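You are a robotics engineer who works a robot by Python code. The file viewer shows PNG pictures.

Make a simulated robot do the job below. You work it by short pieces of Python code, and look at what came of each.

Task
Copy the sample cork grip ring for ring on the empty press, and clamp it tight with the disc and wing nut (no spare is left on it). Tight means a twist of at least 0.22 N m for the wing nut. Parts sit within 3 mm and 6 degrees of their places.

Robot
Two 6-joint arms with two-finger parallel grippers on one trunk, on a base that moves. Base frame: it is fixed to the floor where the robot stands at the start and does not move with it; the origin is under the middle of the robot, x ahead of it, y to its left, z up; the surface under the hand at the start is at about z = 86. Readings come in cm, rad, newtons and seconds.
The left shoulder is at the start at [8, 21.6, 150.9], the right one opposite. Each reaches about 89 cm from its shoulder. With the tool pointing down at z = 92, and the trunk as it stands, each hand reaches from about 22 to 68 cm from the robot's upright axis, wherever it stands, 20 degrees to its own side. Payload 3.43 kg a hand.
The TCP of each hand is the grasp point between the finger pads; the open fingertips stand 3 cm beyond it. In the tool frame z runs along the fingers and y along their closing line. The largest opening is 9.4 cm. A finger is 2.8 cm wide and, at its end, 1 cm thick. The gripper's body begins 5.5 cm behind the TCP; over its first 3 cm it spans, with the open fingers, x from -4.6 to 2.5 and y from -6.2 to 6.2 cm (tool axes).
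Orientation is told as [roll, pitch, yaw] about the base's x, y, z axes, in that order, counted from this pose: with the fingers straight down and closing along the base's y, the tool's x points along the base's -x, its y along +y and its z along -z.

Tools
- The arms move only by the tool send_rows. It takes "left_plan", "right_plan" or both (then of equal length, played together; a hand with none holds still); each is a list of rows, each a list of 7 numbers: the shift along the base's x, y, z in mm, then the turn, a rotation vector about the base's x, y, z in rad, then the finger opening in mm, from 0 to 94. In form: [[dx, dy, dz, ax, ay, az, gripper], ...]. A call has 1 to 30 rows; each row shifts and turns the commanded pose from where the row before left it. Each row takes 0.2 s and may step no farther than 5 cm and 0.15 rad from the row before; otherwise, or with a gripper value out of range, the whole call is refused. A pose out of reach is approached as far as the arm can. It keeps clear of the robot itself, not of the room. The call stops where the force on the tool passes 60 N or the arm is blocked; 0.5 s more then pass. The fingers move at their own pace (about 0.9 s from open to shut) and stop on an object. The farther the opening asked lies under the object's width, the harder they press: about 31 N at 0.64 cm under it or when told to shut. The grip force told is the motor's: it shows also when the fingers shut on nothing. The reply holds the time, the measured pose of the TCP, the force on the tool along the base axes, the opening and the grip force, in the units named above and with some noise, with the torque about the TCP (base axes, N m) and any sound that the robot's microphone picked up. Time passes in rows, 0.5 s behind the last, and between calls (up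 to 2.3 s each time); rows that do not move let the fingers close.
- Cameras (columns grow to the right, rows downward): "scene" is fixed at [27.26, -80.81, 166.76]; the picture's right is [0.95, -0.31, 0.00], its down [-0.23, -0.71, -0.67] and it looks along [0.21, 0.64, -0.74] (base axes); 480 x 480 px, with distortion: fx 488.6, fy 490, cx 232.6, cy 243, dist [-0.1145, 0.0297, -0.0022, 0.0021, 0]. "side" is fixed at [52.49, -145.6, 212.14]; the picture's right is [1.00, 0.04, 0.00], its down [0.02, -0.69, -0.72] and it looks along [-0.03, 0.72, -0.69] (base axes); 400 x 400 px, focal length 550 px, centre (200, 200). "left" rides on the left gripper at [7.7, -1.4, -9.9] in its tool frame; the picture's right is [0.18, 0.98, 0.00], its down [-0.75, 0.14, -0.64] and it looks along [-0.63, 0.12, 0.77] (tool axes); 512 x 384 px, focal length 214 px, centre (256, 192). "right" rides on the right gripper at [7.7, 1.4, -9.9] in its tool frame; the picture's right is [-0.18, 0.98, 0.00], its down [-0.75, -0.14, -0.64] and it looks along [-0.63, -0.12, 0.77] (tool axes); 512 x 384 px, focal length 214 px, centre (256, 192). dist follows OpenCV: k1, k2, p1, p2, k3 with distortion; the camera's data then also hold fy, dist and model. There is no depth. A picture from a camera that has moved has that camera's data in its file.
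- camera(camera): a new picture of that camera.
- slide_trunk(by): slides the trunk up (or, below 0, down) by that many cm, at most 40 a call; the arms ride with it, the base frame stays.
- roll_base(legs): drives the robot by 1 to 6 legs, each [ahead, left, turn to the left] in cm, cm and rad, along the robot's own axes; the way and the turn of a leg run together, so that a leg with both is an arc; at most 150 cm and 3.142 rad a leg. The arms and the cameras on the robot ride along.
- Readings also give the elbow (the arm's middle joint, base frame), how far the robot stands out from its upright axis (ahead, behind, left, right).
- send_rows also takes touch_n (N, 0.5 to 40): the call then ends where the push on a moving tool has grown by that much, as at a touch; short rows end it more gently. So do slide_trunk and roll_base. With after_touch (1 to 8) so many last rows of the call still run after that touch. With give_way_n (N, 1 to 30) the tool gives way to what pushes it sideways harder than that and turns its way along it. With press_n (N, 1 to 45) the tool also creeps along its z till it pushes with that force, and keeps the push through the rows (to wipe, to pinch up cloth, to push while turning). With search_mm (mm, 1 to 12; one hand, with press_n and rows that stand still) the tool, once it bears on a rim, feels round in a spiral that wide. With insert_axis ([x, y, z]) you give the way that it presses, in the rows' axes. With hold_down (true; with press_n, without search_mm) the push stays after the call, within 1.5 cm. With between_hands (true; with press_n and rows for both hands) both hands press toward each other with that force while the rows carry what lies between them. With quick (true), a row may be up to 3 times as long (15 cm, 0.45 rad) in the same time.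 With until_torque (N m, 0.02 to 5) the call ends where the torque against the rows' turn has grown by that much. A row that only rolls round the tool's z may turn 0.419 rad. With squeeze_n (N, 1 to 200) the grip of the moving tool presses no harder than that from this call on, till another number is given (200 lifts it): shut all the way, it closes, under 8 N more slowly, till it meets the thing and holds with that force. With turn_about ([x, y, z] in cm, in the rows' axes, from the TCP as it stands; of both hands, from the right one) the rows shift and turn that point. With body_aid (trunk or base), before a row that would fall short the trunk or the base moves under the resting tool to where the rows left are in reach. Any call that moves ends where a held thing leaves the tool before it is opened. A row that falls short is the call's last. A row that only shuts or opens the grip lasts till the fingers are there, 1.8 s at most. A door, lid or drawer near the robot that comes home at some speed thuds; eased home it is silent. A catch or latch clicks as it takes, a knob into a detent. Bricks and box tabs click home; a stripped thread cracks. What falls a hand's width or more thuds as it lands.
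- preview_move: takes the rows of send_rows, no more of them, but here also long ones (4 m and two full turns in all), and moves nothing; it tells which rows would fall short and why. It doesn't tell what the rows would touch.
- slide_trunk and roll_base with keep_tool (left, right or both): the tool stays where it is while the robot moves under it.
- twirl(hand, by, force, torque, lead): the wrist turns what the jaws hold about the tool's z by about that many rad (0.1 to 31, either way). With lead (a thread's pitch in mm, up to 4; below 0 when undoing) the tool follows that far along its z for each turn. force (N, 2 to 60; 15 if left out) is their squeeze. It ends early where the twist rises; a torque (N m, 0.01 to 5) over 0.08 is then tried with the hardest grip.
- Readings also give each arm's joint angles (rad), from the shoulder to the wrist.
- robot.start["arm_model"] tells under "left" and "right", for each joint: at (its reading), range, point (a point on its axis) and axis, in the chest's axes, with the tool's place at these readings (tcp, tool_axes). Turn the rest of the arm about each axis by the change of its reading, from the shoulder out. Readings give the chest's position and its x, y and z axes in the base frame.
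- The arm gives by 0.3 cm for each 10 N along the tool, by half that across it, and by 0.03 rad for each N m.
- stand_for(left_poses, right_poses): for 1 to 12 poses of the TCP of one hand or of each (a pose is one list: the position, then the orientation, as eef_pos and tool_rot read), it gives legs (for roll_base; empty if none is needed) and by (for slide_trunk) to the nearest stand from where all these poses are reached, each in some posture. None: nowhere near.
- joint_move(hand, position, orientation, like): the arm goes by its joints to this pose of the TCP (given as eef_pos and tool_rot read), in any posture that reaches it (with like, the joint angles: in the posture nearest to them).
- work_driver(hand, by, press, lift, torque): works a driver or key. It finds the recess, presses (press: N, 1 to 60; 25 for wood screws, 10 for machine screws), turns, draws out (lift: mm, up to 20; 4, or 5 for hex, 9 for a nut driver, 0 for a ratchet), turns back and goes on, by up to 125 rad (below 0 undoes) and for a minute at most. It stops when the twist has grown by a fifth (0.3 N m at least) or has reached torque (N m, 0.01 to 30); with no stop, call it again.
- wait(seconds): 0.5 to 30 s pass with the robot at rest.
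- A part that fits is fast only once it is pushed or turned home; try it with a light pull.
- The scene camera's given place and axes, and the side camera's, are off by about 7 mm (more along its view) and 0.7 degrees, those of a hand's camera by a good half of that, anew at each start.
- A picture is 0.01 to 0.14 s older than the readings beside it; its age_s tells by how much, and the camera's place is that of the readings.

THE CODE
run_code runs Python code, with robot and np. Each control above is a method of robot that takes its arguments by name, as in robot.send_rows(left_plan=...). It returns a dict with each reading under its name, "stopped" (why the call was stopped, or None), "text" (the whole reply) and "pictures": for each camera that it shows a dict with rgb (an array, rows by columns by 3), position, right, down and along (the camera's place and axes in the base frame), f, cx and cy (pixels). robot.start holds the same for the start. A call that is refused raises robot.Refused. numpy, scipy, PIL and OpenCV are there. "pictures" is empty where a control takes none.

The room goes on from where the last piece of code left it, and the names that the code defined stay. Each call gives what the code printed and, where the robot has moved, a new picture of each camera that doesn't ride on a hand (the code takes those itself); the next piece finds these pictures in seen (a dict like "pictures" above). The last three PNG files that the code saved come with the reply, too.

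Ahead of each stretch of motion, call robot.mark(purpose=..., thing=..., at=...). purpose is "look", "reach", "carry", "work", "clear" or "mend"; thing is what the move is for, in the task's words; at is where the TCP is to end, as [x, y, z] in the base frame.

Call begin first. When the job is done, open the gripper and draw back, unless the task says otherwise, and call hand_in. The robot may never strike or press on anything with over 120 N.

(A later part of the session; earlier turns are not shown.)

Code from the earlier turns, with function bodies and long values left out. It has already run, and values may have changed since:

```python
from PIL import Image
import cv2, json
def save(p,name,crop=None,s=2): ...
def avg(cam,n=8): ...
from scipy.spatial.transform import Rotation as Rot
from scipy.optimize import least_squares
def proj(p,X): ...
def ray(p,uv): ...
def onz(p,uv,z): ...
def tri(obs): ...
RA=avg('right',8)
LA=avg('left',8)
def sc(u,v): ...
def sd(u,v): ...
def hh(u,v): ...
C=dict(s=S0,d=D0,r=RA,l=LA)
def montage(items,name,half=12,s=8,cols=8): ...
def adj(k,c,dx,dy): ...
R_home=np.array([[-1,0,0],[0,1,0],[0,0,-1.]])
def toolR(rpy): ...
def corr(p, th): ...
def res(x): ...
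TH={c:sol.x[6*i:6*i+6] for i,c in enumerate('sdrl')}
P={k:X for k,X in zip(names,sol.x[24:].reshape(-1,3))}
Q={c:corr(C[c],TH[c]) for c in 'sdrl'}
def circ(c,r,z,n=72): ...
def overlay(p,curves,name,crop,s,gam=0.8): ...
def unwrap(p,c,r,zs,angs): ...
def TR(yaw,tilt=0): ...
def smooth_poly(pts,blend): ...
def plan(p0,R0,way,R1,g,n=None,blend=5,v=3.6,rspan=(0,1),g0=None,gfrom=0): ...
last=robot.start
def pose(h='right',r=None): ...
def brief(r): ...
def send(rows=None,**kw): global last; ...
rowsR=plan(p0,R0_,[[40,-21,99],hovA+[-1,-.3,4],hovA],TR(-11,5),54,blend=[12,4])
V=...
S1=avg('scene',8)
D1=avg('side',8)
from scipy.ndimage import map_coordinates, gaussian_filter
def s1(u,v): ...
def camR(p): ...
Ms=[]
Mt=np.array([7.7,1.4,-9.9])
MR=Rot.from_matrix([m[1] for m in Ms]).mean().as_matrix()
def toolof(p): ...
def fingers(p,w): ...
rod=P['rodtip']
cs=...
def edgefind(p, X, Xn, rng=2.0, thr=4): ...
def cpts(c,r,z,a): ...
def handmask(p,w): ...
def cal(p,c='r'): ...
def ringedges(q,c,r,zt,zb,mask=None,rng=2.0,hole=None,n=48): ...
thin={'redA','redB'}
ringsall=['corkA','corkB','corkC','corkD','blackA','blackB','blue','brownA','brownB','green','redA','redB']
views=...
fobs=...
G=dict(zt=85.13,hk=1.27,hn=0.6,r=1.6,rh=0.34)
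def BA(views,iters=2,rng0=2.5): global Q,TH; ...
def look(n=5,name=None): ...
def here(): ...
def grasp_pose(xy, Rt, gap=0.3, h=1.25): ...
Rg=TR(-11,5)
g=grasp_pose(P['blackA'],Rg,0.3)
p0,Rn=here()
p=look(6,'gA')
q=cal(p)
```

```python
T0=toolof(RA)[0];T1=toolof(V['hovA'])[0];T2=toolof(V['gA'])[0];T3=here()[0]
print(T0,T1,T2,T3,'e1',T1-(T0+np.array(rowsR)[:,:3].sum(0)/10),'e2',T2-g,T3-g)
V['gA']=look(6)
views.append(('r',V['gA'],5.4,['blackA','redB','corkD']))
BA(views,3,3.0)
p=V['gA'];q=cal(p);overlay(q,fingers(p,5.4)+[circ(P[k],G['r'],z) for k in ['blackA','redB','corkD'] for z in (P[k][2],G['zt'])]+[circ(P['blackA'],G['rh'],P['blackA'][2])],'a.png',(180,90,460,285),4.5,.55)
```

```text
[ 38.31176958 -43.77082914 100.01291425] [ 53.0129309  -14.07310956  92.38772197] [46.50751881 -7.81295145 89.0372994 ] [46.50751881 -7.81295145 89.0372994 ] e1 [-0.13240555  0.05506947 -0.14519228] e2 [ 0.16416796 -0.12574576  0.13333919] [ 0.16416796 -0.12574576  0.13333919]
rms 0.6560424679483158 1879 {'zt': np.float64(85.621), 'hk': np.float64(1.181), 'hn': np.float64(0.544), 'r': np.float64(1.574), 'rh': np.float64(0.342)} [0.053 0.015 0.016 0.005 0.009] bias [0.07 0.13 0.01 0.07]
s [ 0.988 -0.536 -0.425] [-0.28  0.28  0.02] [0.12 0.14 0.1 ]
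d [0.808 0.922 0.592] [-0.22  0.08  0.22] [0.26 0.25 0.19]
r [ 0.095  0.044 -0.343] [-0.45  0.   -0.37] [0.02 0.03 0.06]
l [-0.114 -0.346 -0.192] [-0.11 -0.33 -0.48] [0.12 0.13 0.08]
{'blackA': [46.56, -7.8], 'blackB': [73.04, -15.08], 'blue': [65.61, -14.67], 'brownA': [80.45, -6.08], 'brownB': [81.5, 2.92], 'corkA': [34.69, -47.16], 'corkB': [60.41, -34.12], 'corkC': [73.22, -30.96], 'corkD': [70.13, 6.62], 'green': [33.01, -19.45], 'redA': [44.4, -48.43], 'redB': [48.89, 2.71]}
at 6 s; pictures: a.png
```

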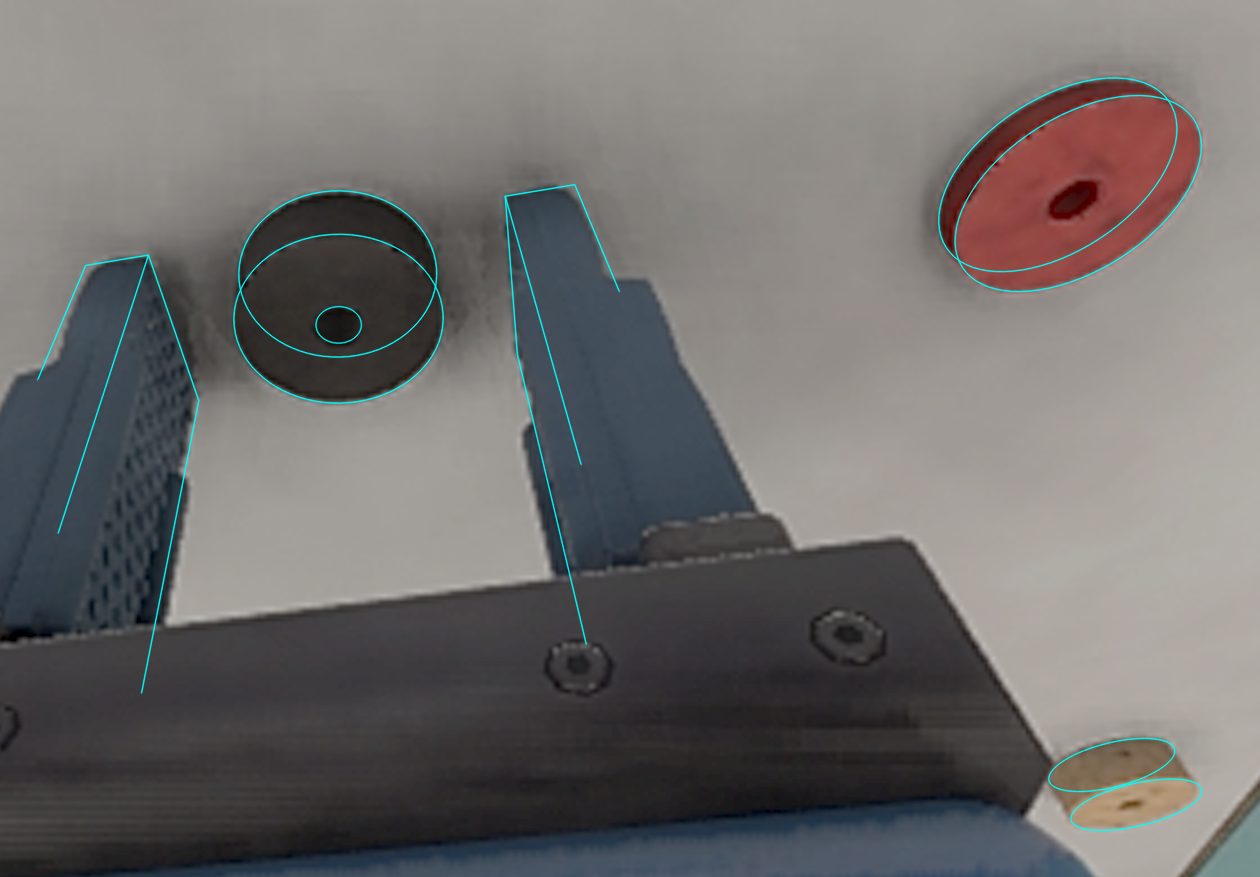

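```python
send([[0,0,0,0,0,0,26]])
print(last['text'])
p=look(6,'hA');print(toolof(p)[0])
q=cal(p);w=last['right_grip_width']
overlay(q,fingers(p,w)+[circ(P[k],G['r'],z) for k in ['blackA'] for z in (P[k][2],G['zt'])]+[circ(P['blackA'],G['rh'],P['blackA'][2])],'a.png',(200,115,310,205),9,.5)
```

```text
t 6.9 stop None pos [46.7  -7.83 89.12] rot [ -0.29  -4.93 -10.83] F [-0.5, 0.2, 1.0] T [0.01, 0.01, 0.01] w 3.11 gf 24.1
   ["right joints allow a turn about the tool's z of: [2.443, -3.491]"]
time: 6.9
left_eef_pos: [53.04, 16.81, 120.55]
left_tool_rot: [-0.001, -0.628, -0.085]
left_force: [-0.1, -0.3, -0.2]
left_mean force: [0.17, -0.18, 0.02]
left_torque: [-0.04, 0.01, 0.02]
left_grip_width: 9.41
left_gripper_force: 0.0
left_joint angles: [-0.112, 0.164, 0.0, 2.262, -0.016, -1.796, 0.017]
left_elbow: [17.31, 20.51, 115.73]
right_eef_pos: [46.7, -7.83, 89.12]
right_tool_rot: [-0.005, -0.086, -0.189]
right_force: [-0.5, 0.2, 1.0]
right_mean force: [0.06, 0.14, 0.45]
right_torque: [0.01, 0.01, 0.01]
right_grip_width: 3.11
right_gripper_force: 24.1
right_joint angles: [-0.368, 0.12, 0.0, 1.386, -0.051, -1.435, 0.562]
right_elbow: [15.46, -19.15, 115.48]
right joints allow a turn about the tool's z of: [2.443, -3.491]
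trunk travel left (down, up): [-84.0, 0.0]
robot x, y, heading: [0.01, -0.09, 0.003]
stands out: [56.3, 33.2, 30.5, 30.6]
chest position: [-0.03, 0.03, 150.87]
chest axes: [[1.0, 0.0, -0.0001], [0.0, 1.0, 0.0001], [0.0001, -0.0001, 1.0]]
[46.60242341 -7.66804643 89.21190796]
at 7 s; pictures: scene, side, a.png
```

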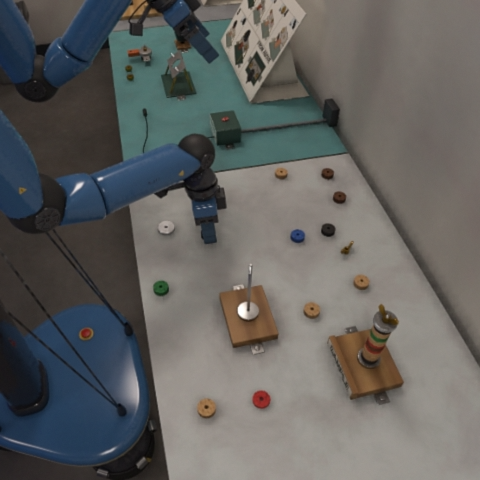

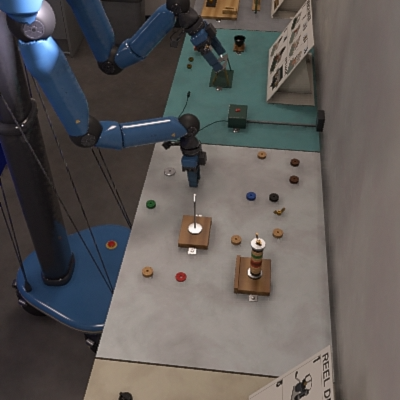

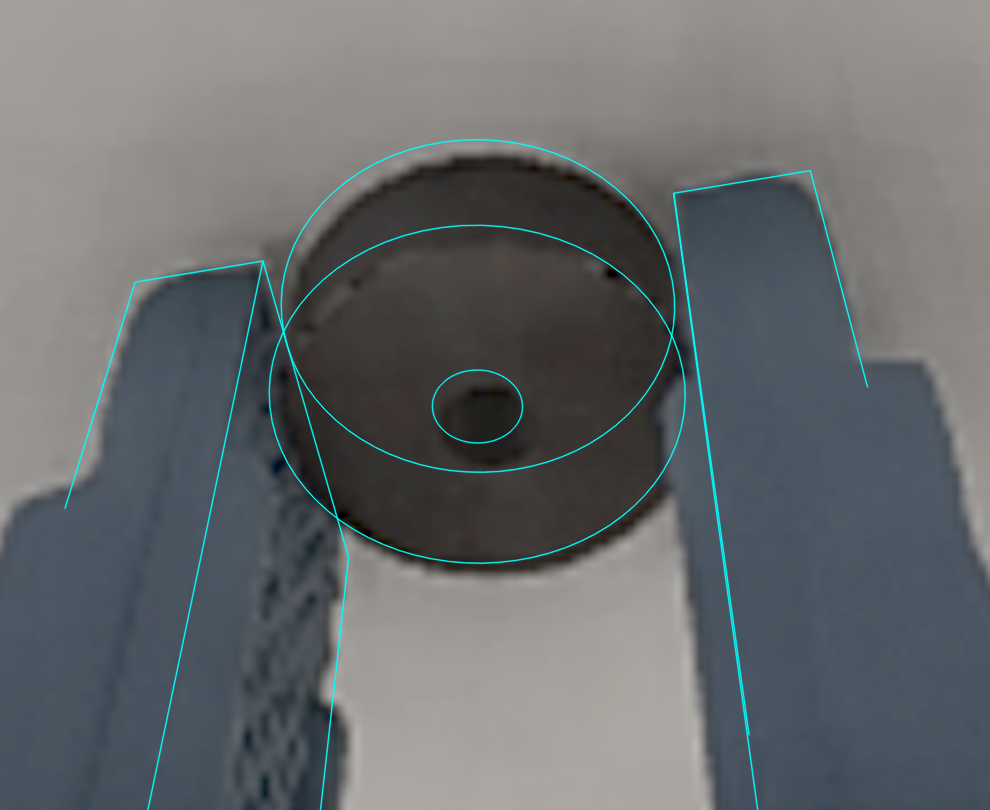

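```python
def shift(a,b,box):
    x0,y0,x1,y1=box;A=a['f32'][y0:y1,x0:x1].mean(2).astype(np.float32);B=b['f32'][y0:y1,x0:x1].mean(2).astype(np.float32)
    W=np.eye(2,3,dtype=np.float32);cv2.findTransformECC(A,B,W,cv2.MOTION_TRANSLATION,(3,100,1e-6),None,3);return W[:,2]
for nm,box,X in [('red',(380,100,455,162),P['redB']),('cork',(414,248,450,278),P['corkD']),('flange',(2,232,62,275),np.r_[47.9,-31.3,88.5]),('screw',(84,205,122,235),np.r_[48.5,-24.2,85.9])]:
    print(nm,shift(V['gA'],V['hA'],box).round(2),(proj(cal(V['hA']),X)-proj(cal(V['gA']),X)).round(2))
for k in ['hovA','gA','hA']:
    t,Rt=toolof(V[k]);print(k,t.round(2),np.degrees(Rot.from_matrix(Rt@R_home.T).as_euler('xyz')).round(2),V[k]['position'])
```

```text
red [0.29 0.28] [[-2.49 -1.34]]
cork [0.73 1.2 ] [[-0.9  -0.36]]
flange [ 0.52 -1.72] [[ 1.12 -3.74]]
screw [-0.02 -1.06] [[ 0.02 -2.79]]
hovA [ 53.01 -14.07  92.39] [  0.15  -5.02 -10.9 ] [ 44.89 -11.11 101.58]
gA [46.51 -7.81 89.04] [  0.14  -4.95 -10.97] [38.4  -4.84 98.24]
hA [46.6  -7.67 89.21] [ -0.36  -4.96 -10.97] [38.51 -4.61 98.4 ]
at 7 s; pictures: none, as the robot has not moved
```

```python
RD=dict(x=47.85,y=-31.42,r=0.3,zf=88.55,rf=2.05,hf=0.6,ztip=102.3)
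OFF={}
def calv(p,c='r'):
    q=cal(p,c);q['position']=q['position']+OFF.get(id(p),0);return q
def rodpts(q,c,r,zs,s):
    d=q['position'][:2]-np.array(c[:2]);a=np.arctan2(d[1],d[0])+s*np.arccos(r/np.linalg.norm(d))
    return np.stack([np.full(len(zs),c[0]+r*np.cos(a)),np.full(len(zs),c[1]+r*np.sin(a)),zs],1)
def presscurves(q,ztop=None):
    c=(RD['x'],RD['y']);zs=np.array([RD['zf'],RD['ztip']])
    return [rodpts(q,c,RD['r'],zs,1),rodpts(q,c,RD['r'],zs,-1),circ(c,RD['rf'],RD['zf']),circ(c,RD['rf'],RD['zf']-RD['hf']),circ(c,RD['r'],RD['ztip']),circ(c,RD['r'],RD['zf'])]
ims=[overlay(calv(RA),presscurves(calv(RA)),None,(355,140,460,295),5,.7),overlay(calv(V['hovA']),presscurves(calv(V['hovA'])),None,(0,110,80,203),8.34,.7)[:775],overlay(calv(V['gA']),presscurves(calv(V['gA'])),None,(0,220,70,313),8.34,.7)[:775]]
Image.fromarray(np.hstack(ims)).save('a.png')
ims=[overlay(calv(S1,'s'),presscurves(calv(S1,'s')),None,(230,255,270,330),10,.7),overlay(calv(D1,'d'),presscurves(calv(D1,'d')),None,(180,188,210,238),15,.7)]
Image.fromarray(np.hstack(ims)).save('b.png')
```

```text
at 7 s; pictures: a.png, b.png
```

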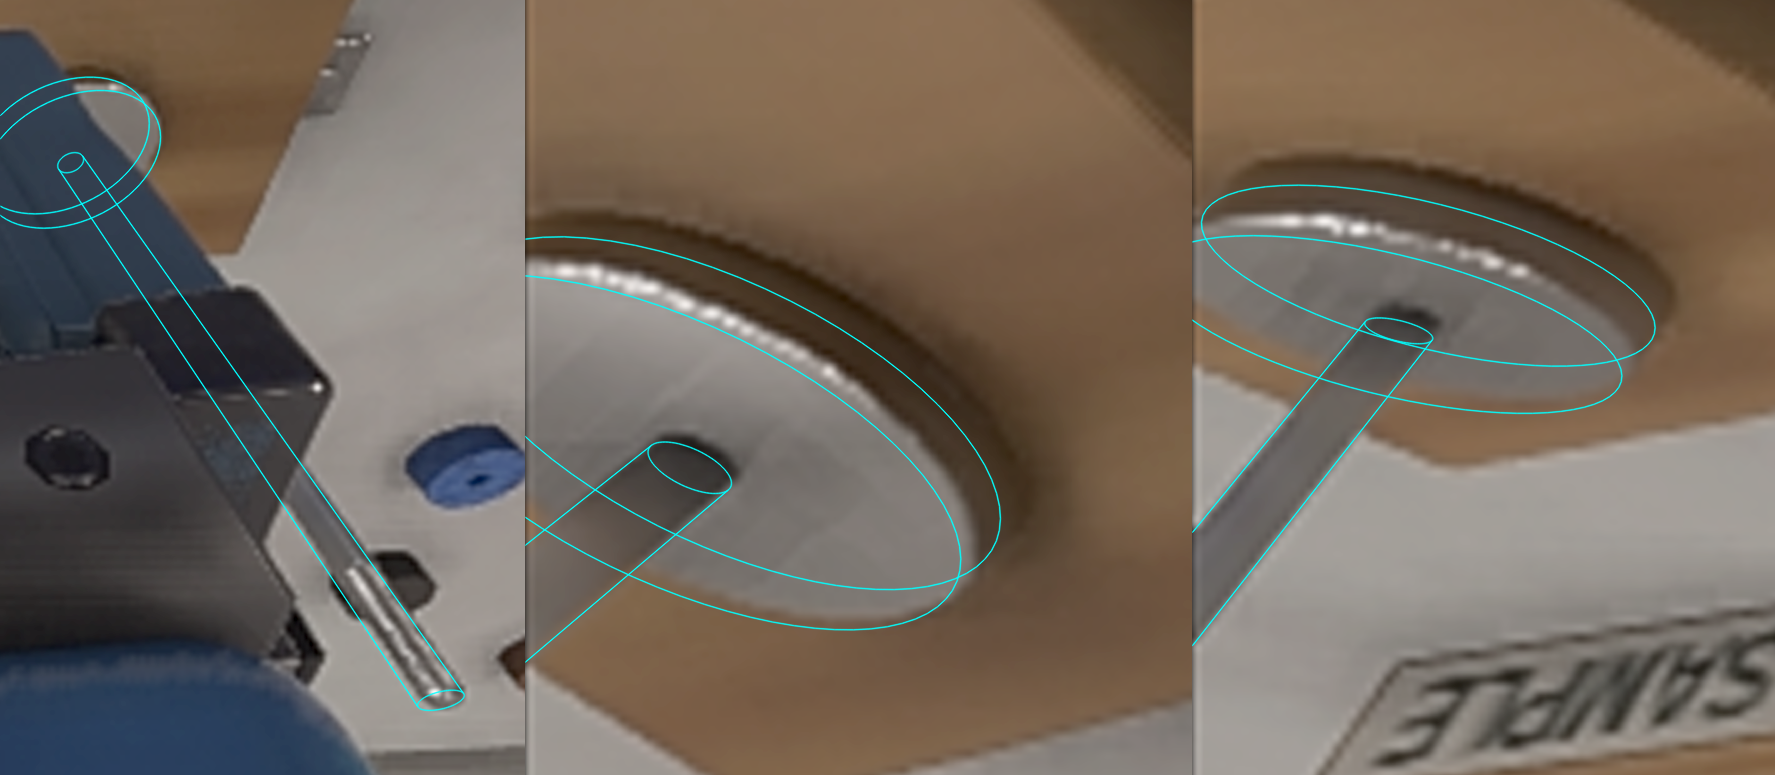

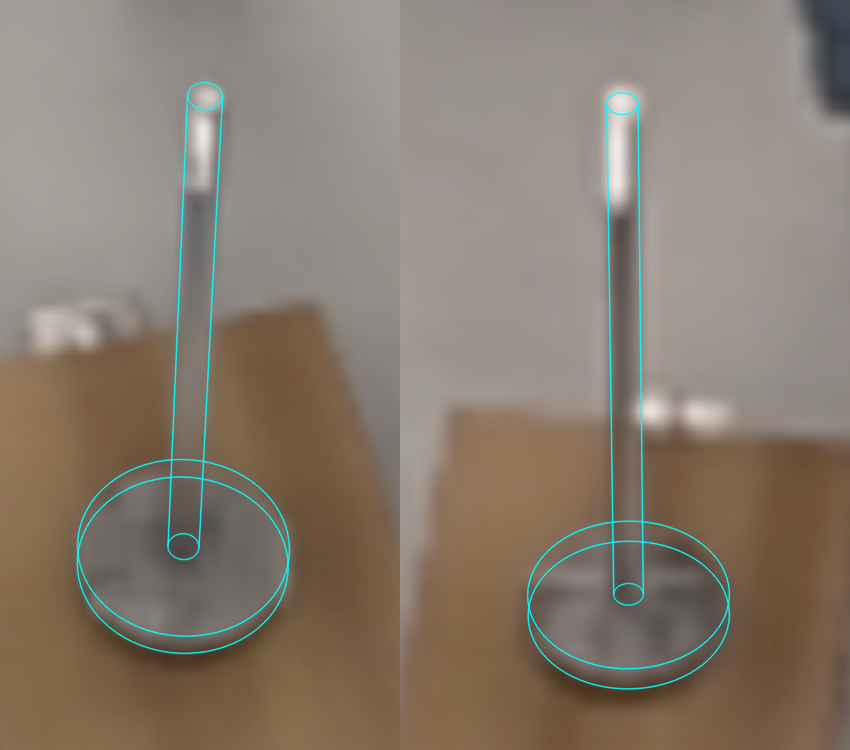

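```python
RD.update(zf=88.38,hf=0.7)
def fused(r,p):
    t,Rt=toolof(p);return 0.65*np.array(r['right_eef_pos'])+0.35*(t+np.array([0.05,-0.05,0])),Rt
def toolcam(p):
    # the calibrated camera expressed in the tool frame
    q=corr(dict(p,position=Mt.copy(),right=MR[:,0],down=MR[:,1],along=MR[:,2]),TH['r']);return q
def tmask(q,w):
    m=np.zeros((384,512),np.uint8)
    for s in(-1,1):
        for (zz,th,y0) in [((-6,3.02),1.0,0),((-6,1.2),1.6,-.1)]:
            X=np.array([[x,s*(w/2+y),z] for x in(-1.42,1.42) for y in(y0,th) for z in zz])
            cv2.fillConvexPoly(m,cv2.convexHull(np.round(proj(q,X)).astype(np.int32)),1)
    return cv2.dilate(m,np.ones((3,3),np.uint8))
def fitheld(p,w,up,c0,h,r=1.56,rh=0.345,show=None,sz=0.06,usehole=True):
    # up: ring axis in the tool frame, c0: guess of the top centre in the tool frame
    q=toolcam(p);e1=np.array([1.,0,0])-up*up[0];e1/=np.linalg.norm(e1);e2=np.cross(up,e1);mask=tmask(q,w)
    def pts(c,rr,dz,a): return c+dz*up+rr*(np.outer(np.cos(a),e1)+np.outer(np.sin(a),e2))
    a0=np.arctan2(q['position']@e2,q['position']@e1);x=np.r_[c0,r,rh,h]
    for rng in (4,2,1.2):
        E=[]
        for kind,a in [('t',a0+np.pi+np.linspace(-1.1,1.1,30)),('b',a0+np.linspace(-1.1,1.1,30)),('n',a0+np.linspace(-.9,.9,16))]+([('h',np.linspace(0,2*np.pi,24,endpoint=False))] if usehole else []):
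            if rng>2 and kind in 'hn': continue
            rr=x[4] if kind=='h' else x[3];dz=-x[5] if kind=='b' else 0
            e,nr,ok=edgefind(q,pts(x[:3],rr,dz,a),pts(x[:3],rr,dz,a+.01),rng,2.0);ok&=mask[e[:,1].round().astype(int),e[:,0].round().astype(int)]==0
            E.append((kind,a[ok],e[ok],nr[ok]))
        def res(x):
            R_=[((proj(q,pts(x[:3],x[4] if k=='h' else x[3],-x[5] if k=='b' else 0,a))-e)*nr).sum(1)/0.4 for k,a,e,nr in E if len(a)]
            return np.concatenate(R_+[[(x[:3]-c0)@up/sz*3,(x[3]-r)/.03,(x[4]-rh)/.03,(x[5]-h)/.03]])
        so=least_squares(res,x,loss='soft_l1');x=so.x
    if show:
        a=np.linspace(0,2*np.pi,72);overlay(q,[pts(x[:3],x[3],0,a),pts(x[:3],x[3],-x[5],a),pts(x[:3],x[4],0,a)],show,(205,110,305,200),8,.55)
    print('held top centre',x[:3].round(3),'r,rh,h',x[3:].round(3),'rms',np.sqrt(np.mean(so.fun**2)).round(2),[len(e[1]) for e in E])
    return x[:3]
t,Rt=fused(last,V['hA']);up=Rt.T@[0,0,1];c0=Rt.T@(np.r_[P['blackA'][:2],G['zt']+1.2]-t);print(c0)
held=fitheld(V['hA'],3.11,up,c0,1.2,show='a.png')
Rp=TR(-12,5)
def over(c,Rt,zbot,h):
    # TCP position that puts the held ring's axis on the rod with its underside at zbot
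    return np.array([RD['x'],RD['y'],zbot+h])-Rt@c
tg=over(held,Rp,103.1,1.2);print(tg)
rows=plan(t,TR(-11,5),[t+[0,-1,9],[47.2,-21,tg[2]+.6],tg],Rp,26,blend=[6,6])
print(len(rows),robot.preview_move(right_plan=rows)['text'])
robot.mark(purpose='carry',thing='black ring',at=tg.tolist())
send(rows)
p=look(6,'oA');print(toolof(p)[0])
held=fitheld(p,last['right_grip_width'],up,held,1.2,show='a.png')
overlay(calv(p),presscurves(calv(p)),'b.png',(190,40,330,200),6,.7);save(p,'r.png')
```

```text
[ 0.31844868 -0.02234875  2.31257881]
held top centre [ 0.099 -0.054  2.33 ] r,rh,h [1.571 0.38  1.254] rms 0.85 [25, 29, 15, 21]
[ 47.75898111 -31.34536167 106.62941103]
13 every row is in reach
t 9.9 stop None pos [ 47.43 -31.29 106.45] rot [  0.06  -4.87 -11.8 ] F [0.5, 0.5, -0.7] T [-0.01, 0.0, 0.02] w 3.12 gf 18.4
   ["right joints allow a turn about the tool's z of: [2.967, -2.967]"]
[ 47.56193556 -31.36207036 106.45127895]
held top centre [ 0.116 -0.043  2.327] r,rh,h [1.574 0.365 1.202] rms 0.91 [25, 29, 15, 21]
at 10 s; pictures: scene, side, a.png, b.png, r.png
```

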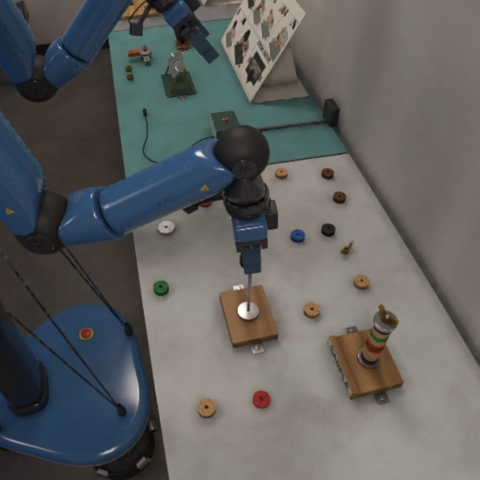

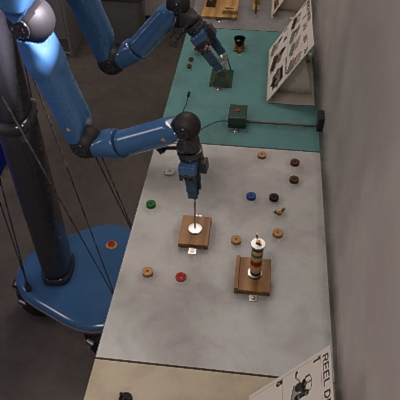

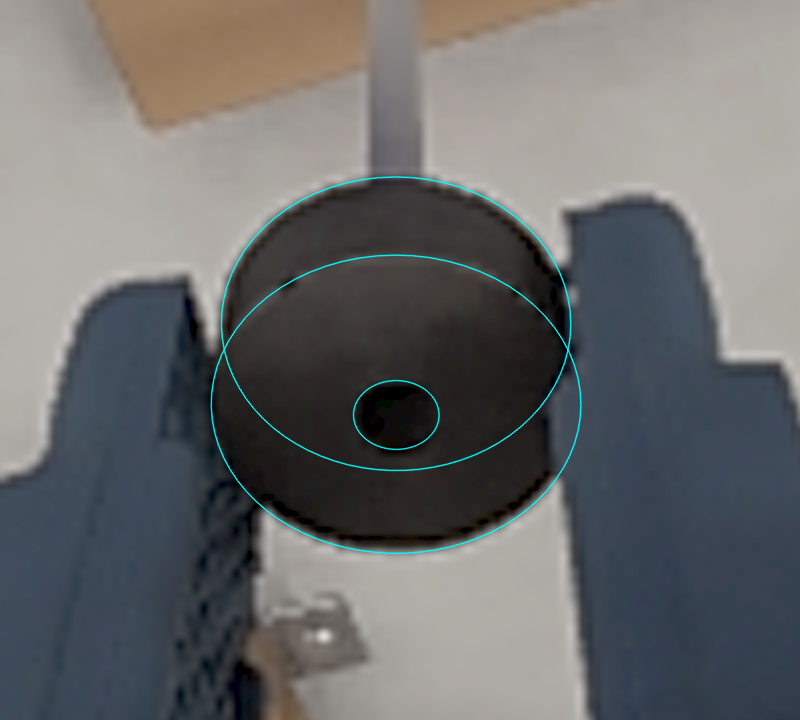

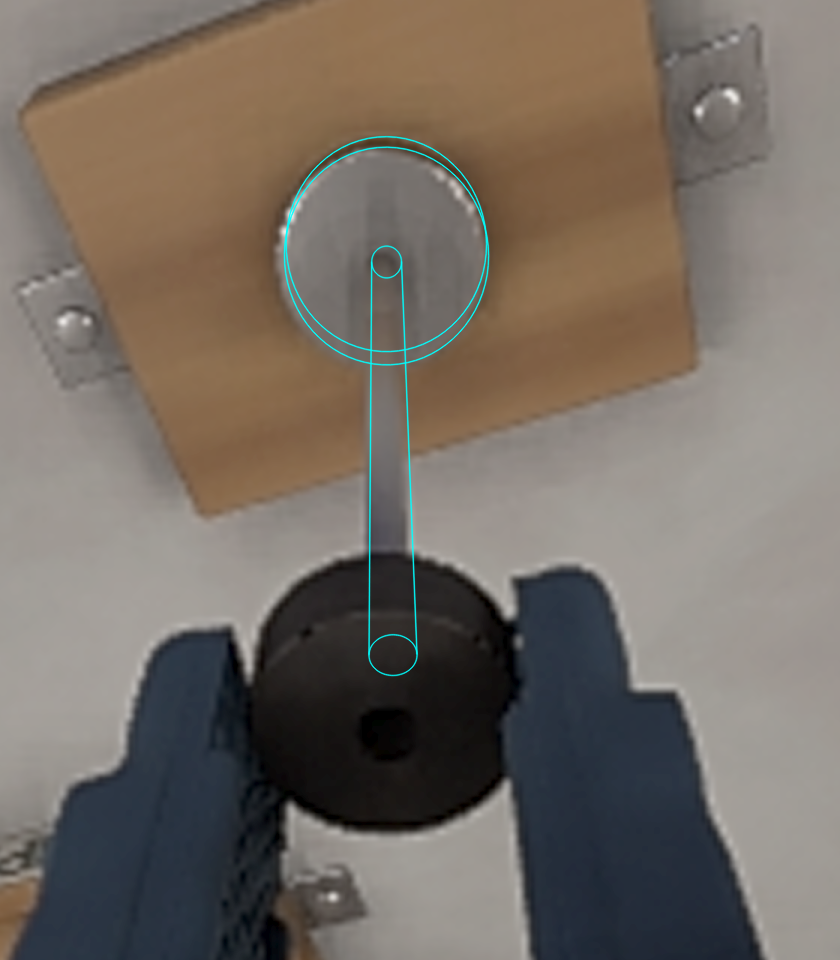

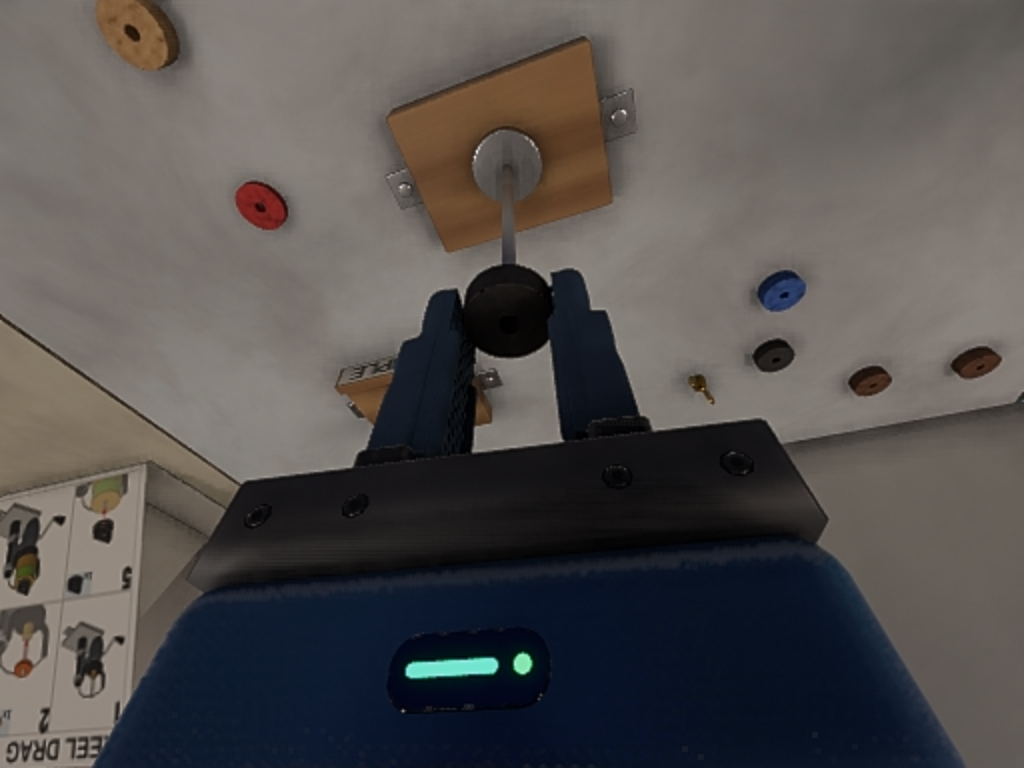

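```python
q=calv(V['oA'])
cn=[onz(q,(u/2-.5,v/2-.5),87.65) for u,v in [(389,121),(588,42),(612,202),(447,252)]];print(np.round(cn,2))
cn=np.array(cn);ctr=cn.mean(0);e=(cn[3]-cn[0]+cn[2]-cn[1])/2;f=(cn[1]-cn[0]+cn[2]-cn[3])/2
RD.update(bx=ctr[0]-RD['x'],by=ctr[1]-RD['y'],ba=np.arctan2(e[1],e[0]),bl=np.linalg.norm(e)/2,bw=np.linalg.norm(f)/2,zb=87.68,rf=2.08);print(RD)
def blockpts(D,side,s,z=None):
    ca,sa=np.cos(D['ba']),np.sin(D['ba'])
    l=[(np.full(len(s),D['bl']),s*D['bw']),(s*D['bl'],np.full(len(s),D['bw'])),(np.full(len(s),-D['bl']),s*D['bw']),(s*D['bl'],np.full(len(s),-D['bw']))][side]
    return np.stack([D['x']+D['bx']+ca*l[0]-sa*l[1],D['y']+D['by']+sa*l[0]+ca*l[1],np.full(len(s),D['zb'] if z is None else z)],1)
def pmodel(D,q,kind,par):
    if kind=='ft': return cpts((D['x'],D['y']),D['rf'],D['zf'],par)
    if kind=='rod': return rodpts(q,(D['x'],D['y']),D['r'],par[1],par[0])
    if kind=='blk': return blockpts(D,par[0],par[1])
def stackmask(q,ztop,r=1.75,extra=None):
    m=np.zeros(q['rgb'].shape[:2],np.uint8);c=(RD['x'],RD['y'])
    for X in [np.r_[circ(c,.42,RD['zf']),circ(c,.42,RD['ztip'])]]+([np.r_[circ(c,r,RD['zf']),circ(c,r,ztop)]] if ztop>RD['zf']+.1 else []):
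        if ((X-q['position'])@q['along']).min()>1: cv2.fillConvexPoly(m,cv2.convexHull(np.round(proj(q,X)).astype(np.int32)),1)
        else:
            X=X[(X-q['position'])@q['along']>3];cv2.fillConvexPoly(m,cv2.convexHull(np.round(proj(q,X)).astype(np.int32)),1)
    return m
def heldmask(q,r=2.3):
    t,Rt=toolof(q['raw']);m=np.zeros((384,512),np.uint8);X=np.r_[circ((0,0),r,1.8),circ((0,0),r,3.6)]
    qq=cal(q['raw']);cv2.fillConvexPoly(m,cv2.convexHull(np.round(proj(qq,t+X@Rt.T)).astype(np.int32)),1);return m
def pressedges(q,mask,ztop=0,rng=2.0,zrod=(89.5,99.0)):
    out=[];c=np.array([RD['x'],RD['y']]);d=q['position'][:2]-c;a0=np.arctan2(d[1],d[0]);sm=stackmask(q,ztop)
    H,W=sm.shape
    if mask is None: mask=np.zeros_like(sm)
    def add(kind,par,par2,sel,m):
        X=pmodel(RD,q,kind,par);e,nr,ok=edgefind(q,X,pmodel(RD,q,kind,par2),rng,5)
        ok&=m[np.clip(e[:,1].round().astype(int),0,H-1),np.clip(e[:,0].round().astype(int),0,W-1)]==0
        ok&=(X-q['position'])@q['along']>2
        if ok.sum()>2: out.append((kind,sel(ok),e[ok],nr[ok]))
    a=a0+np.pi+np.linspace(-1.5,1.5,30);add('ft',a,a+.01,lambda ok:a[ok],mask|sm)
    zs=np.linspace(max(zrod[0],ztop+1),zrod[1],24)
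    if zs[0]<zs[-1]:
        for s in(-1,1): add('rod',(s,zs),(s,zs+.02),lambda ok:(s,zs[ok]),mask)
    ss=np.linspace(-.88,.88,22)
    for side in range(4):
        add('blk',(side,ss),(side,ss+.005),lambda ok:(side,ss[ok]),mask|sm)
    return out
PK=['x','y','r','zf','rf','bx','by','ba','bl','bw','zb']
# views: cam, picture, opening, rings, press?, holding?
VW=[('s',S1,None,ringsall,1,0),('d',D1,None,ringsall,1,0),('r',RA,9.4,['corkA','redA','blue','brownA'],1,0),('r',V['hovA'],5.4,['blackA','corkB','corkD','brownB','blue'],1,0),('l',LA,None,['corkB','corkC','corkD','blackB','blue','brownA','brownB'],0,0),('r',V['gA'],5.4,['blackA','redB','corkD'],1,0),('r',V['oA'],3.12,['corkA','redA','blue','blackB','brownA','brownB'],1,1)]
def vmask(q,w,hold):
    if not w: return None
    m=handmask(dict(cal(q['raw'])),w)
    return m|heldmask(q) if hold else m
def BA2(VW,iters=2,rng0=2.5):
    global TH
    keys=sorted({k for v in VW for k in v[3]});hv=[i for i,v in enumerate(VW) if v[0]=='r']
    for it in range(iters):
        E=[];EP=[];rng=rng0 if it==0 else 1.5
        for vi,(c,p,w,ks,pr,hold) in enumerate(VW):
            q=calv(p,c);mask=vmask(q,w,hold)
            for k in ks:
                h=G['hn'] if k in thin else G['hk'];near=c in 'rl' and np.linalg.norm(q['position']-P[k])<30 and k not in thin
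                for e in ringedges(q,P[k],G['r'],G['zt']+h,G['zt'],mask,rng,G['rh'] if near else None): E.append((vi,k)+e)
            if pr: EP+=[(vi,)+e for e in pressedges(q,mask,0,rng) if not(c in 'sd' and e[0]=='rod')]
        n1=33+len(PK);n2=n1+6*len(hv)
        def res(x):
            th={c:x[6*i:6*i+6] for i,c in enumerate('sdrl')};zt,hk,hn,r,rh=x[24:29];bias=dict(zip('sdrl',x[29:33]));D=dict(zip(PK,x[33:n1]));of=x[n1:n2].reshape(-1,6);XY=dict(zip(keys,x[n2:].reshape(-1,2)))
            qs=[corr(v[1],th[v[0]]) for v in VW];R_=[]
            for j,i in enumerate(hv): qs[i]=corr(qs[i],np.r_[0,0,0,of[j,3:]]);qs[i]['position']=qs[i]['position']+of[j,:3]
            for vi,k,kind,a,e,nr in E:
                z=zt+(0 if kind=='b' else hn if k in thin else hk)
                R_.append((((proj(qs[vi],cpts(XY[k],rh if kind=='h' else r,z,a))-e)*nr).sum(1)+(bias[VW[vi][0]] if kind!='h' else 0))/(0.5 if VW[vi][0] in 'rl' else .8))
            for vi,kind,par,e,nr in EP: R_.append(((proj(qs[vi],pmodel(D,qs[vi],kind,par))-e)*nr).sum(1)/(0.6 if VW[vi][0] in 'rl' else 1.))
            for p,w,fs in fobs:
                t,Rt=toolof(p);q=corr(p,th['r'])
                for (fx,s),uv in fs: R_.append((proj(q,t+Rt@[fx,s*w/2,3.0])[0]-uv)/0.4)
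            for c in 'sd': R_+=[th[c][:3]/[.45,.45,.8],th[c][3:]/0.008]
            for c in 'rl': R_+=[th[c][:3]/.25,th[c][3:]/0.0045]
            R_+=[x[29:33]/0.2,(of/[.08,.08,.08,.0007,.0007,.0007]).ravel(),[D['bx']/.05,D['by']/.05]]
            return np.concatenate(R_)
        x0=np.r_[np.concatenate([TH[c] for c in 'sdrl']),[G[k] for k in('zt','hk','hn','r','rh')],np.zeros(4),[RD[k] for k in PK],np.concatenate([np.r_[OFF.get(id(VW[i][1]),np.zeros(3)),0,0,0] for i in hv]),np.concatenate([P[k][:2] for k in keys])]
        so=least_squares(res,x0,loss='soft_l1',x_scale='jac',max_nfev=15);x=so.x
        TH={c:x[6*i:6*i+6] for i,c in enumerate('sdrl')};G.update(zip(('zt','hk','hn','r','rh'),x[24:29]));RD.update(zip(PK,x[33:n1]))
        for j,i in enumerate(hv): OFF[id(VW[i][1])]=x[n1+6*j:n1+6*j+3]
        for k,xy in zip(keys,x[n2:].reshape(-1,2)): P[k]=np.r_[xy,G['zt']+(G['hn'] if k in thin else G['hk'])]
    sdv=np.sqrt(np.diag(np.linalg.pinv(so.jac.T@so.jac)))
    print('rms',np.sqrt(np.mean(so.fun**2)),len(so.fun),{k:float(round(v,3)) for k,v in G.items()},sdv[24:29].round(3),'bias',x[29:33].round(2))
    for i,c in enumerate('sdrl'): print(c,TH[c][:3].round(3),np.degrees(TH[c][3:]).round(2),sdv[6*i:6*i+3].round(2))
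    print({k:float(round(v,3)) for k,v in RD.items()});print(x[n1:n2].reshape(-1,6).round(4))
    print({k:P[k][:2].round(2).tolist() for k in keys})
import time;t0=time.time();BA2(VW,3,3.0);print(time.time()-t0)
def pc(q): return presscurves(q)+[blockpts(RD,s,np.array([-1,1.])) for s in range(4)]
q=calv(V['oA']);overlay(q,pc(q),'b.png',(185,10,325,190),6,.7)
```

```text
[[ 43.13 -36.93  87.65]
 [ 43.99 -25.37  87.65]
 [ 52.62 -26.07  87.65]
 [ 51.63 -37.75  87.65]]
{'x': 47.85, 'y': -31.42, 'r': 0.3, 'zf': 88.38, 'rf': 2.08, 'hf': 0.7, 'ztip': 102.3, 'bx': np.float64(-0.007507884588108027), 'by': np.float64(-0.10830800577484823), 'ba': np.float64(-0.08836637618965126), 'bl': np.float64(4.299764458072929), 'bw': np.float64(5.830096917590358), 'zb': 87.68}
rms 0.43810183990681034 2712 {'zt': 85.574, 'hk': 1.231, 'hn': 0.588, 'r': 1.592, 'rh': 0.36} [0.092 0.018 0.019 0.007 0.01 ] bias [0.18 0.21 0.2  0.2 ]
s [ 0.853 -0.205 -0.401] [-0.09  0.39  0.14] [0.2  0.18 0.24]
d [0.155 0.981 0.396] [-0.2   0.3   0.31] [0.33 0.35 0.45]
r [ 0.069  0.058 -0.349] [-0.39  0.07 -0.22] [0.03 0.03 0.06]
l [-0.336 -0.167 -0.248] [-0.09 -0.19 -0.18] [0.15 0.16 0.11]
{'x': 47.848, 'y': -31.462, 'r': 0.3, 'zf': 88.339, 'rf': 2.046, 'hf': 0.7, 'ztip': 102.3, 'bx': -0.031, 'by': -0.002, 'ba': -0.085, 'bl': 4.487, 'bw': 5.95, 'zb': 87.469}
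[[ 0.0292 -0.0439 -0.0749  0.0003 -0.0004 -0.    ]
 [ 0.0516 -0.0178 -0.0008  0.     -0.0002  0.0006]
 [-0.0161  0.0513  0.0575 -0.0006  0.0005  0.0001]
 [-0.0735  0.0548  0.0093  0.0001  0.0002 -0.0005]]
{'blackA': [46.61, -7.78], 'blackB': [73.14, -15.12], 'blue': [65.7, -14.7], 'brownA': [80.58, -6.13], 'brownB': [81.72, 2.94], 'corkA': [34.67, -47.17], 'corkB': [60.41, -34.13], 'corkC': [73.25, -31.0], 'corkD': [70.37, 6.7], 'green': [33.06, -19.4], 'redA': [44.35, -48.44], 'redB': [48.99, 2.84]}
21.050633907318115
at 10 s; pictures: b.png
```

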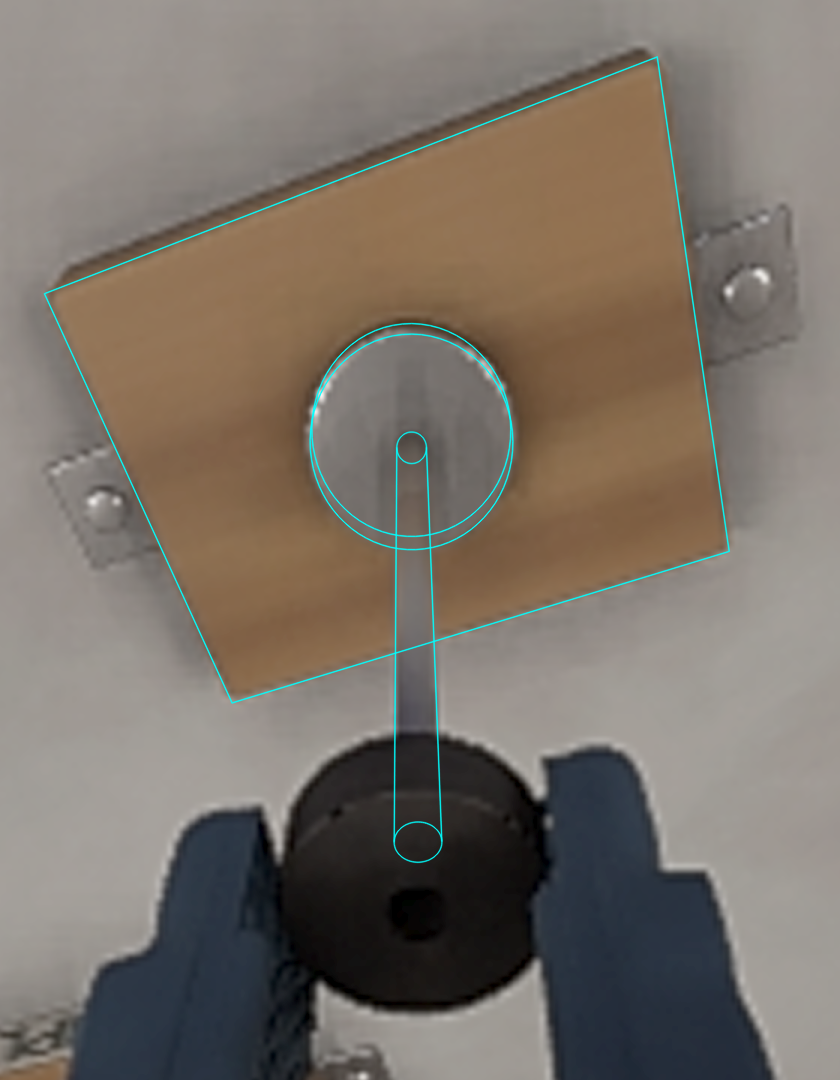

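```python
def locate(p,w,hold,ztop=0,rings=(),r=None,rngs=(3,1.5,1.2)):
    # refine this picture's camera position against the press (and any listed table rings)
    off0=np.zeros(3) if r is None else 0.6*(np.array(r['right_eef_pos'])-toolof(p)[0]+np.array([-.05,.05,0]))
    OFF[id(p)]=off0;x=np.r_[off0,0,0,0]
    for rng in rngs:
        q=calv(p);mask=vmask(q,w,hold);EP=pressedges(q,mask,ztop,rng);E=[]
        for k in rings: E+=[(k,)+e for e in ringedges(q,P[k],G['r'],P[k][2],G['zt'],mask,rng)]
        def res(x):
            qq=corr(cal(p),np.r_[0,0,0,x[3:]]);qq['position']=qq['position']+x[:3]
            R_=[((proj(qq,pmodel(RD,qq,k,par))-e)*nr).sum(1)/0.6 for k,par,e,nr in EP]
            R_+=[(((proj(qq,cpts(P[k],G['r'],G['zt'] if kind=='b' else P[k][2],a))-e)*nr).sum(1)+.2)/.6 for k,kind,a,e,nr in E]
            return np.concatenate(R_+[(x[:3]-off0)/.1,x[3:]/.0006])
        so=least_squares(res,x,loss='soft_l1',x_scale='jac');x=so.x;OFF[id(p)]=x[:3]
    t,Rt=toolof(p);KEEP.append(p)
    print('locate off',x[:3].round(3),'rms',np.sqrt(np.mean(so.fun**2)).round(2),len(so.fun),'tcp',(t+x[:3]).round(3))
    return t+x[:3],Rt
KEEP=[]
t,Rt=toolof(V['gA']);t=t+OFF[id(V['gA'])];c0=Rt.T@(P['blackA']-t);print(c0,Rt.T@[0,0,1],up)
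held=fitheld(V['oA'],3.12,up,c0,1.22,r=1.57,rh=.36,show='a.png')
t,Rt=locate(V['oA'],3.12,1);cw=t+Rt@held;print('ring top centre',cw,'to rod',RD['x']-cw[0],RD['y']-cw[1],'axis',Rt@up)
```

```text
[7.43789923e-02 4.53734343e-06 2.29229716e+00] [-0.08620592  0.00240665 -0.99627443] [-0.08648652 -0.00619704 -0.99623375]
held top centre [ 0.143 -0.04   2.287] r,rh,h [1.568 0.367 1.209] rms 0.89 [26, 29, 15, 21]
locate off [ 0.162 -0.032 -0.326] rms 1.05 136 tcp [ 47.724 -31.395 106.125]
ring top centre [ 47.769684   -31.44486848 103.83414464] to rod 0.07879720909058818 -0.016861076050872725 axis [-0.00106961 -0.00608726  0.9999809 ]
at 10 s; pictures: a.png
```

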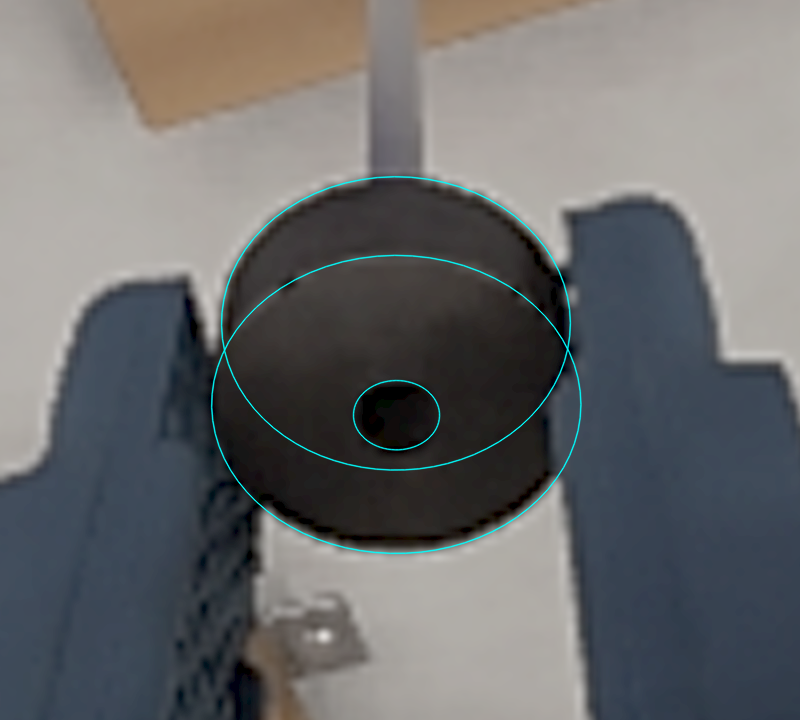

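```python
def sidevis(q,side):
    ca,sa=np.cos(RD['ba']),np.sin(RD['ba']);d=q['position'][:2]-[RD['x'],RD['y']];l=[ca*d[0]+sa*d[1],-sa*d[0]+ca*d[1]]
    return [l[0]-RD['bl'],l[1]-RD['bw'],-l[0]-RD['bl'],-l[1]-RD['bw']][side]
def pmodel(D,q,kind,par):
    if kind=='ft': return cpts((D['x'],D['y']),D['rf'],D['zf'],par)
    if kind=='rod': return rodpts(q,(D['x'],D['y']),D['r'],par[1],par[0])
    if kind=='blk': return blockpts(D,par[0],par[1])
def pressedges(q,mask,ztop=0,rng=2.0,zrod=(91.5,99.0)):
    out=[];c=np.array([RD['x'],RD['y']]);d=q['position'][:2]-c;a0=np.arctan2(d[1],d[0]);sm=stackmask(q,ztop)
    H,W=sm.shape
    if mask is None: mask=np.zeros_like(sm)
    def add(kind,par,par2,sel,m):
        X=pmodel(RD,q,kind,par);e,nr,ok=edgefind(q,X,pmodel(RD,q,kind,par2),rng,5)
        ok&=m[np.clip(e[:,1].round().astype(int),0,H-1),np.clip(e[:,0].round().astype(int),0,W-1)]==0
        ok&=(X-q['position'])@q['along']>2
        if ok.sum()>2: out.append((kind,sel(ok),e[ok],nr[ok]))
    a=a0+np.pi+np.linspace(-1.2,1.2,30);add('ft',a,a+.01,lambda ok:a[ok],mask|sm)
    zs=np.linspace(max(zrod[0],ztop+1),zrod[1],24)
    if zs[0]<zs[-1]:
        for s in(-1,1): add('rod',(s,zs),(s,zs+.02),lambda ok:(s,zs[ok]),mask)
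    ss=np.linspace(-.88,.88,26)
    for side in range(4):
        if sidevis(q,side)<0: add('blk',(side,ss),(side,ss+.005),lambda ok:(side,ss[ok]),mask|sm)
    return out
OFF[id(V['oA'])]=np.array([-.07,.05,0.01])
BA2(VW,2,2.0)
q=calv(V['oA'])
for k,par,e,nr in pressedges(q,vmask(q,3.12,1),0,2): print(k,par[0] if k!='ft' else '',len(e),(((proj(q,pmodel(RD,q,k,par))-e)*nr).sum(1)).round(1))
t,Rt=toolof(V['gA']);t=t+OFF[id(V['gA'])];c0=Rt.T@(P['blackA']-t);print(c0)
held=fitheld(V['oA'],3.12,up,c0,1.22,r=1.57,rh=.36)
t,Rt=toolof(V['oA']);t=t+OFF[id(V['oA'])];cw=t+Rt@held;print('BA: ring top centre',cw,'to rod',RD['x']-cw[0],RD['y']-cw[1])
t,Rt=locate(V['oA'],3.12,1,r=last);cw=t+Rt@held;print('ring top centre',cw,'to rod',RD['x']-cw[0],RD['y']-cw[1],'axis',Rt@up)
```

```text
rms 0.41868898849030406 2553 {'zt': 85.561, 'hk': 1.232, 'hn': 0.589, 'r': 1.593, 'rh': 0.36} [0.091 0.018 0.02  0.008 0.01 ] bias [0.18 0.21 0.2  0.2 ]
s [ 0.764 -0.241 -0.436] [-0.11  0.43  0.13] [0.2  0.18 0.23]
d [0.247 0.987 0.367] [-0.2   0.28  0.31] [0.34 0.36 0.44]
r [ 0.07   0.064 -0.348] [-0.36  0.07 -0.23] [0.03 0.03 0.06]
l [-0.328 -0.149 -0.23 ] [-0.06 -0.2  -0.18] [0.15 0.16 0.11]
{'x': 47.881, 'y': -31.465, 'r': 0.299, 'zf': 88.352, 'rf': 2.007, 'hf': 0.7, 'ztip': 102.3, 'bx': -0.046, 'by': 0.019, 'ba': -0.089, 'bl': 4.456, 'bw': 5.929, 'zb': 87.483}
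[[ 0.0173 -0.0381 -0.0694  0.0002 -0.0004  0.    ]
 [ 0.0542 -0.0239 -0.0019  0.0001 -0.0001  0.0007]
 [-0.0158  0.0481  0.0578 -0.0006  0.0006 -0.0002]
 [-0.0613  0.0596  0.007   0.0002  0.     -0.0003]]
{'blackA': [46.62, -7.78], 'blackB': [73.15, -15.12], 'blue': [65.71, -14.7], 'brownA': [80.58, -6.12], 'brownB': [81.73, 2.93], 'corkA': [34.67, -47.17], 'corkB': [60.41, -34.13], 'corkC': [73.26, -31.0], 'corkD': [70.38, 6.7], 'green': [33.05, -19.4], 'redA': [44.35, -48.44], 'redB': [49.0, 2.85]}
ft  21 [ 0.3  0.2  0.1  0.1 -0.2 -0.1  0.1  0.1 -0.2 -0.  -0.2  0.1 -0.  -0.2
 -0.   0.1  0.   0.1  0.2 -0.2  0.1]
rod -1 15 [-0.5 -0.4  0.2  0.1  0.1  0.  -0.  -0.  -0.   0.   0.2  0.   0.1 -0.2
 -0.2]
rod 1 14 [-0.  -0.   0.   0.   0.   0.   0.   0.  -0.  -0.  -0.1 -0.1 -0.1 -0.1]
blk 0 22 [-0.   0.1  0.1  0.   0.   0.2  0.3  0.2 -0.2  0.2  0.2  0.1  0.   0.
 -0.1 -0.1 -0.2 -0.1  0.   0.2  0.1  0. ]
blk 1 26 [ 0.4  0.2  0.5  0.2  0.1  0.1  0.3 -0.  -0.2  0.1  0.3  0.6  0.1  0.2
 -0.1  0.3  0.5  0.   0.1 -0.2 -0.9 -0.7 -0.8 -1.  -0.6 -0.6]
blk 3 25 [-0.4 -0.4 -0.2 -0.4 -0.4 -0.5 -0.3 -0.3  0.7  0.3 -0.7 -0.4 -0.3 -0.1
 -0.2 -0.3  0.5  0.6  0.5  0.6  0.6  0.5  0.4  0.3  0.2]
[7.01704594e-02 1.07161919e-03 2.30427154e+00]
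held top centre [ 0.136 -0.041  2.299] r,rh,h [1.569 0.367 1.21 ] rms 0.89 [26, 29, 15, 21]
BA: ring top centre [ 47.55386171 -31.35576474 104.15592852] to rod 0.3275936665248693 -0.10915119762243108
locate off [-0.072  0.062  0.02 ] rms 0.5 131 tcp [ 47.49  -31.3   106.471]
ring top centre [ 47.54322824 -31.35299013 104.1690878 ] to rod 0.3382271322672352 -0.1119258116629176 axis [-0.00106961 -0.00608726  0.9999809 ]
at 10 s; pictures: none, as the robot has not moved
```

```python
robot.mark(purpose='carry',thing='black ring',at=[47.82,-31.41,98.0])
send([[2.0,-.65,-1,0,0,0,26],[1.3,-.45,-1.5,0,0,0,26]])
def check(w,h,ztop,rings=(),show='a.png',r=1.57,usehole=True):
    global held
    p=look(6)
    held=fitheld(p,w,up,held,h,r=r,rh=.36,show=show,usehole=usehole)
    t,Rt=locate(p,w,1,ztop,rings,r=last);cw=t+Rt@held;d=np.array([RD['x']-cw[0],RD['y']-cw[1]])
    print('ring underside z %.2f'%(cw[2]-h),'to rod',d.round(3),'axis',(Rt@up).round(3));return p,t,Rt,d,cw[2]-h
p,t,Rt,d,zb=check(3.12,1.22,0,['corkA','redA','blue','blackB','brownA'])
```

```text
t 10.6 stop None pos [ 47.87 -31.56 106.23] rot [  0.06  -4.76 -11.8 ] F [-0.3, -0.8, -0.5] T [-0.02, 0.01, 0.0] w 3.12 gf 18.2
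   ["right joints allow a turn about the tool's z of: [2.967, -2.967]"]
held top centre [ 0.142 -0.048  2.299] r,rh,h [1.576 0.369 1.188] rms 0.87 [26, 29, 15, 23]
locate off [ 0.094 -0.037 -0.129] rms 0.43 356 tcp [ 47.898 -31.425 106.276]
ring underside z 102.75 to rod [-0.059  0.023] axis [ 0.001 -0.004  1.   ]
at 11 s; pictures: scene, side, a.png
```

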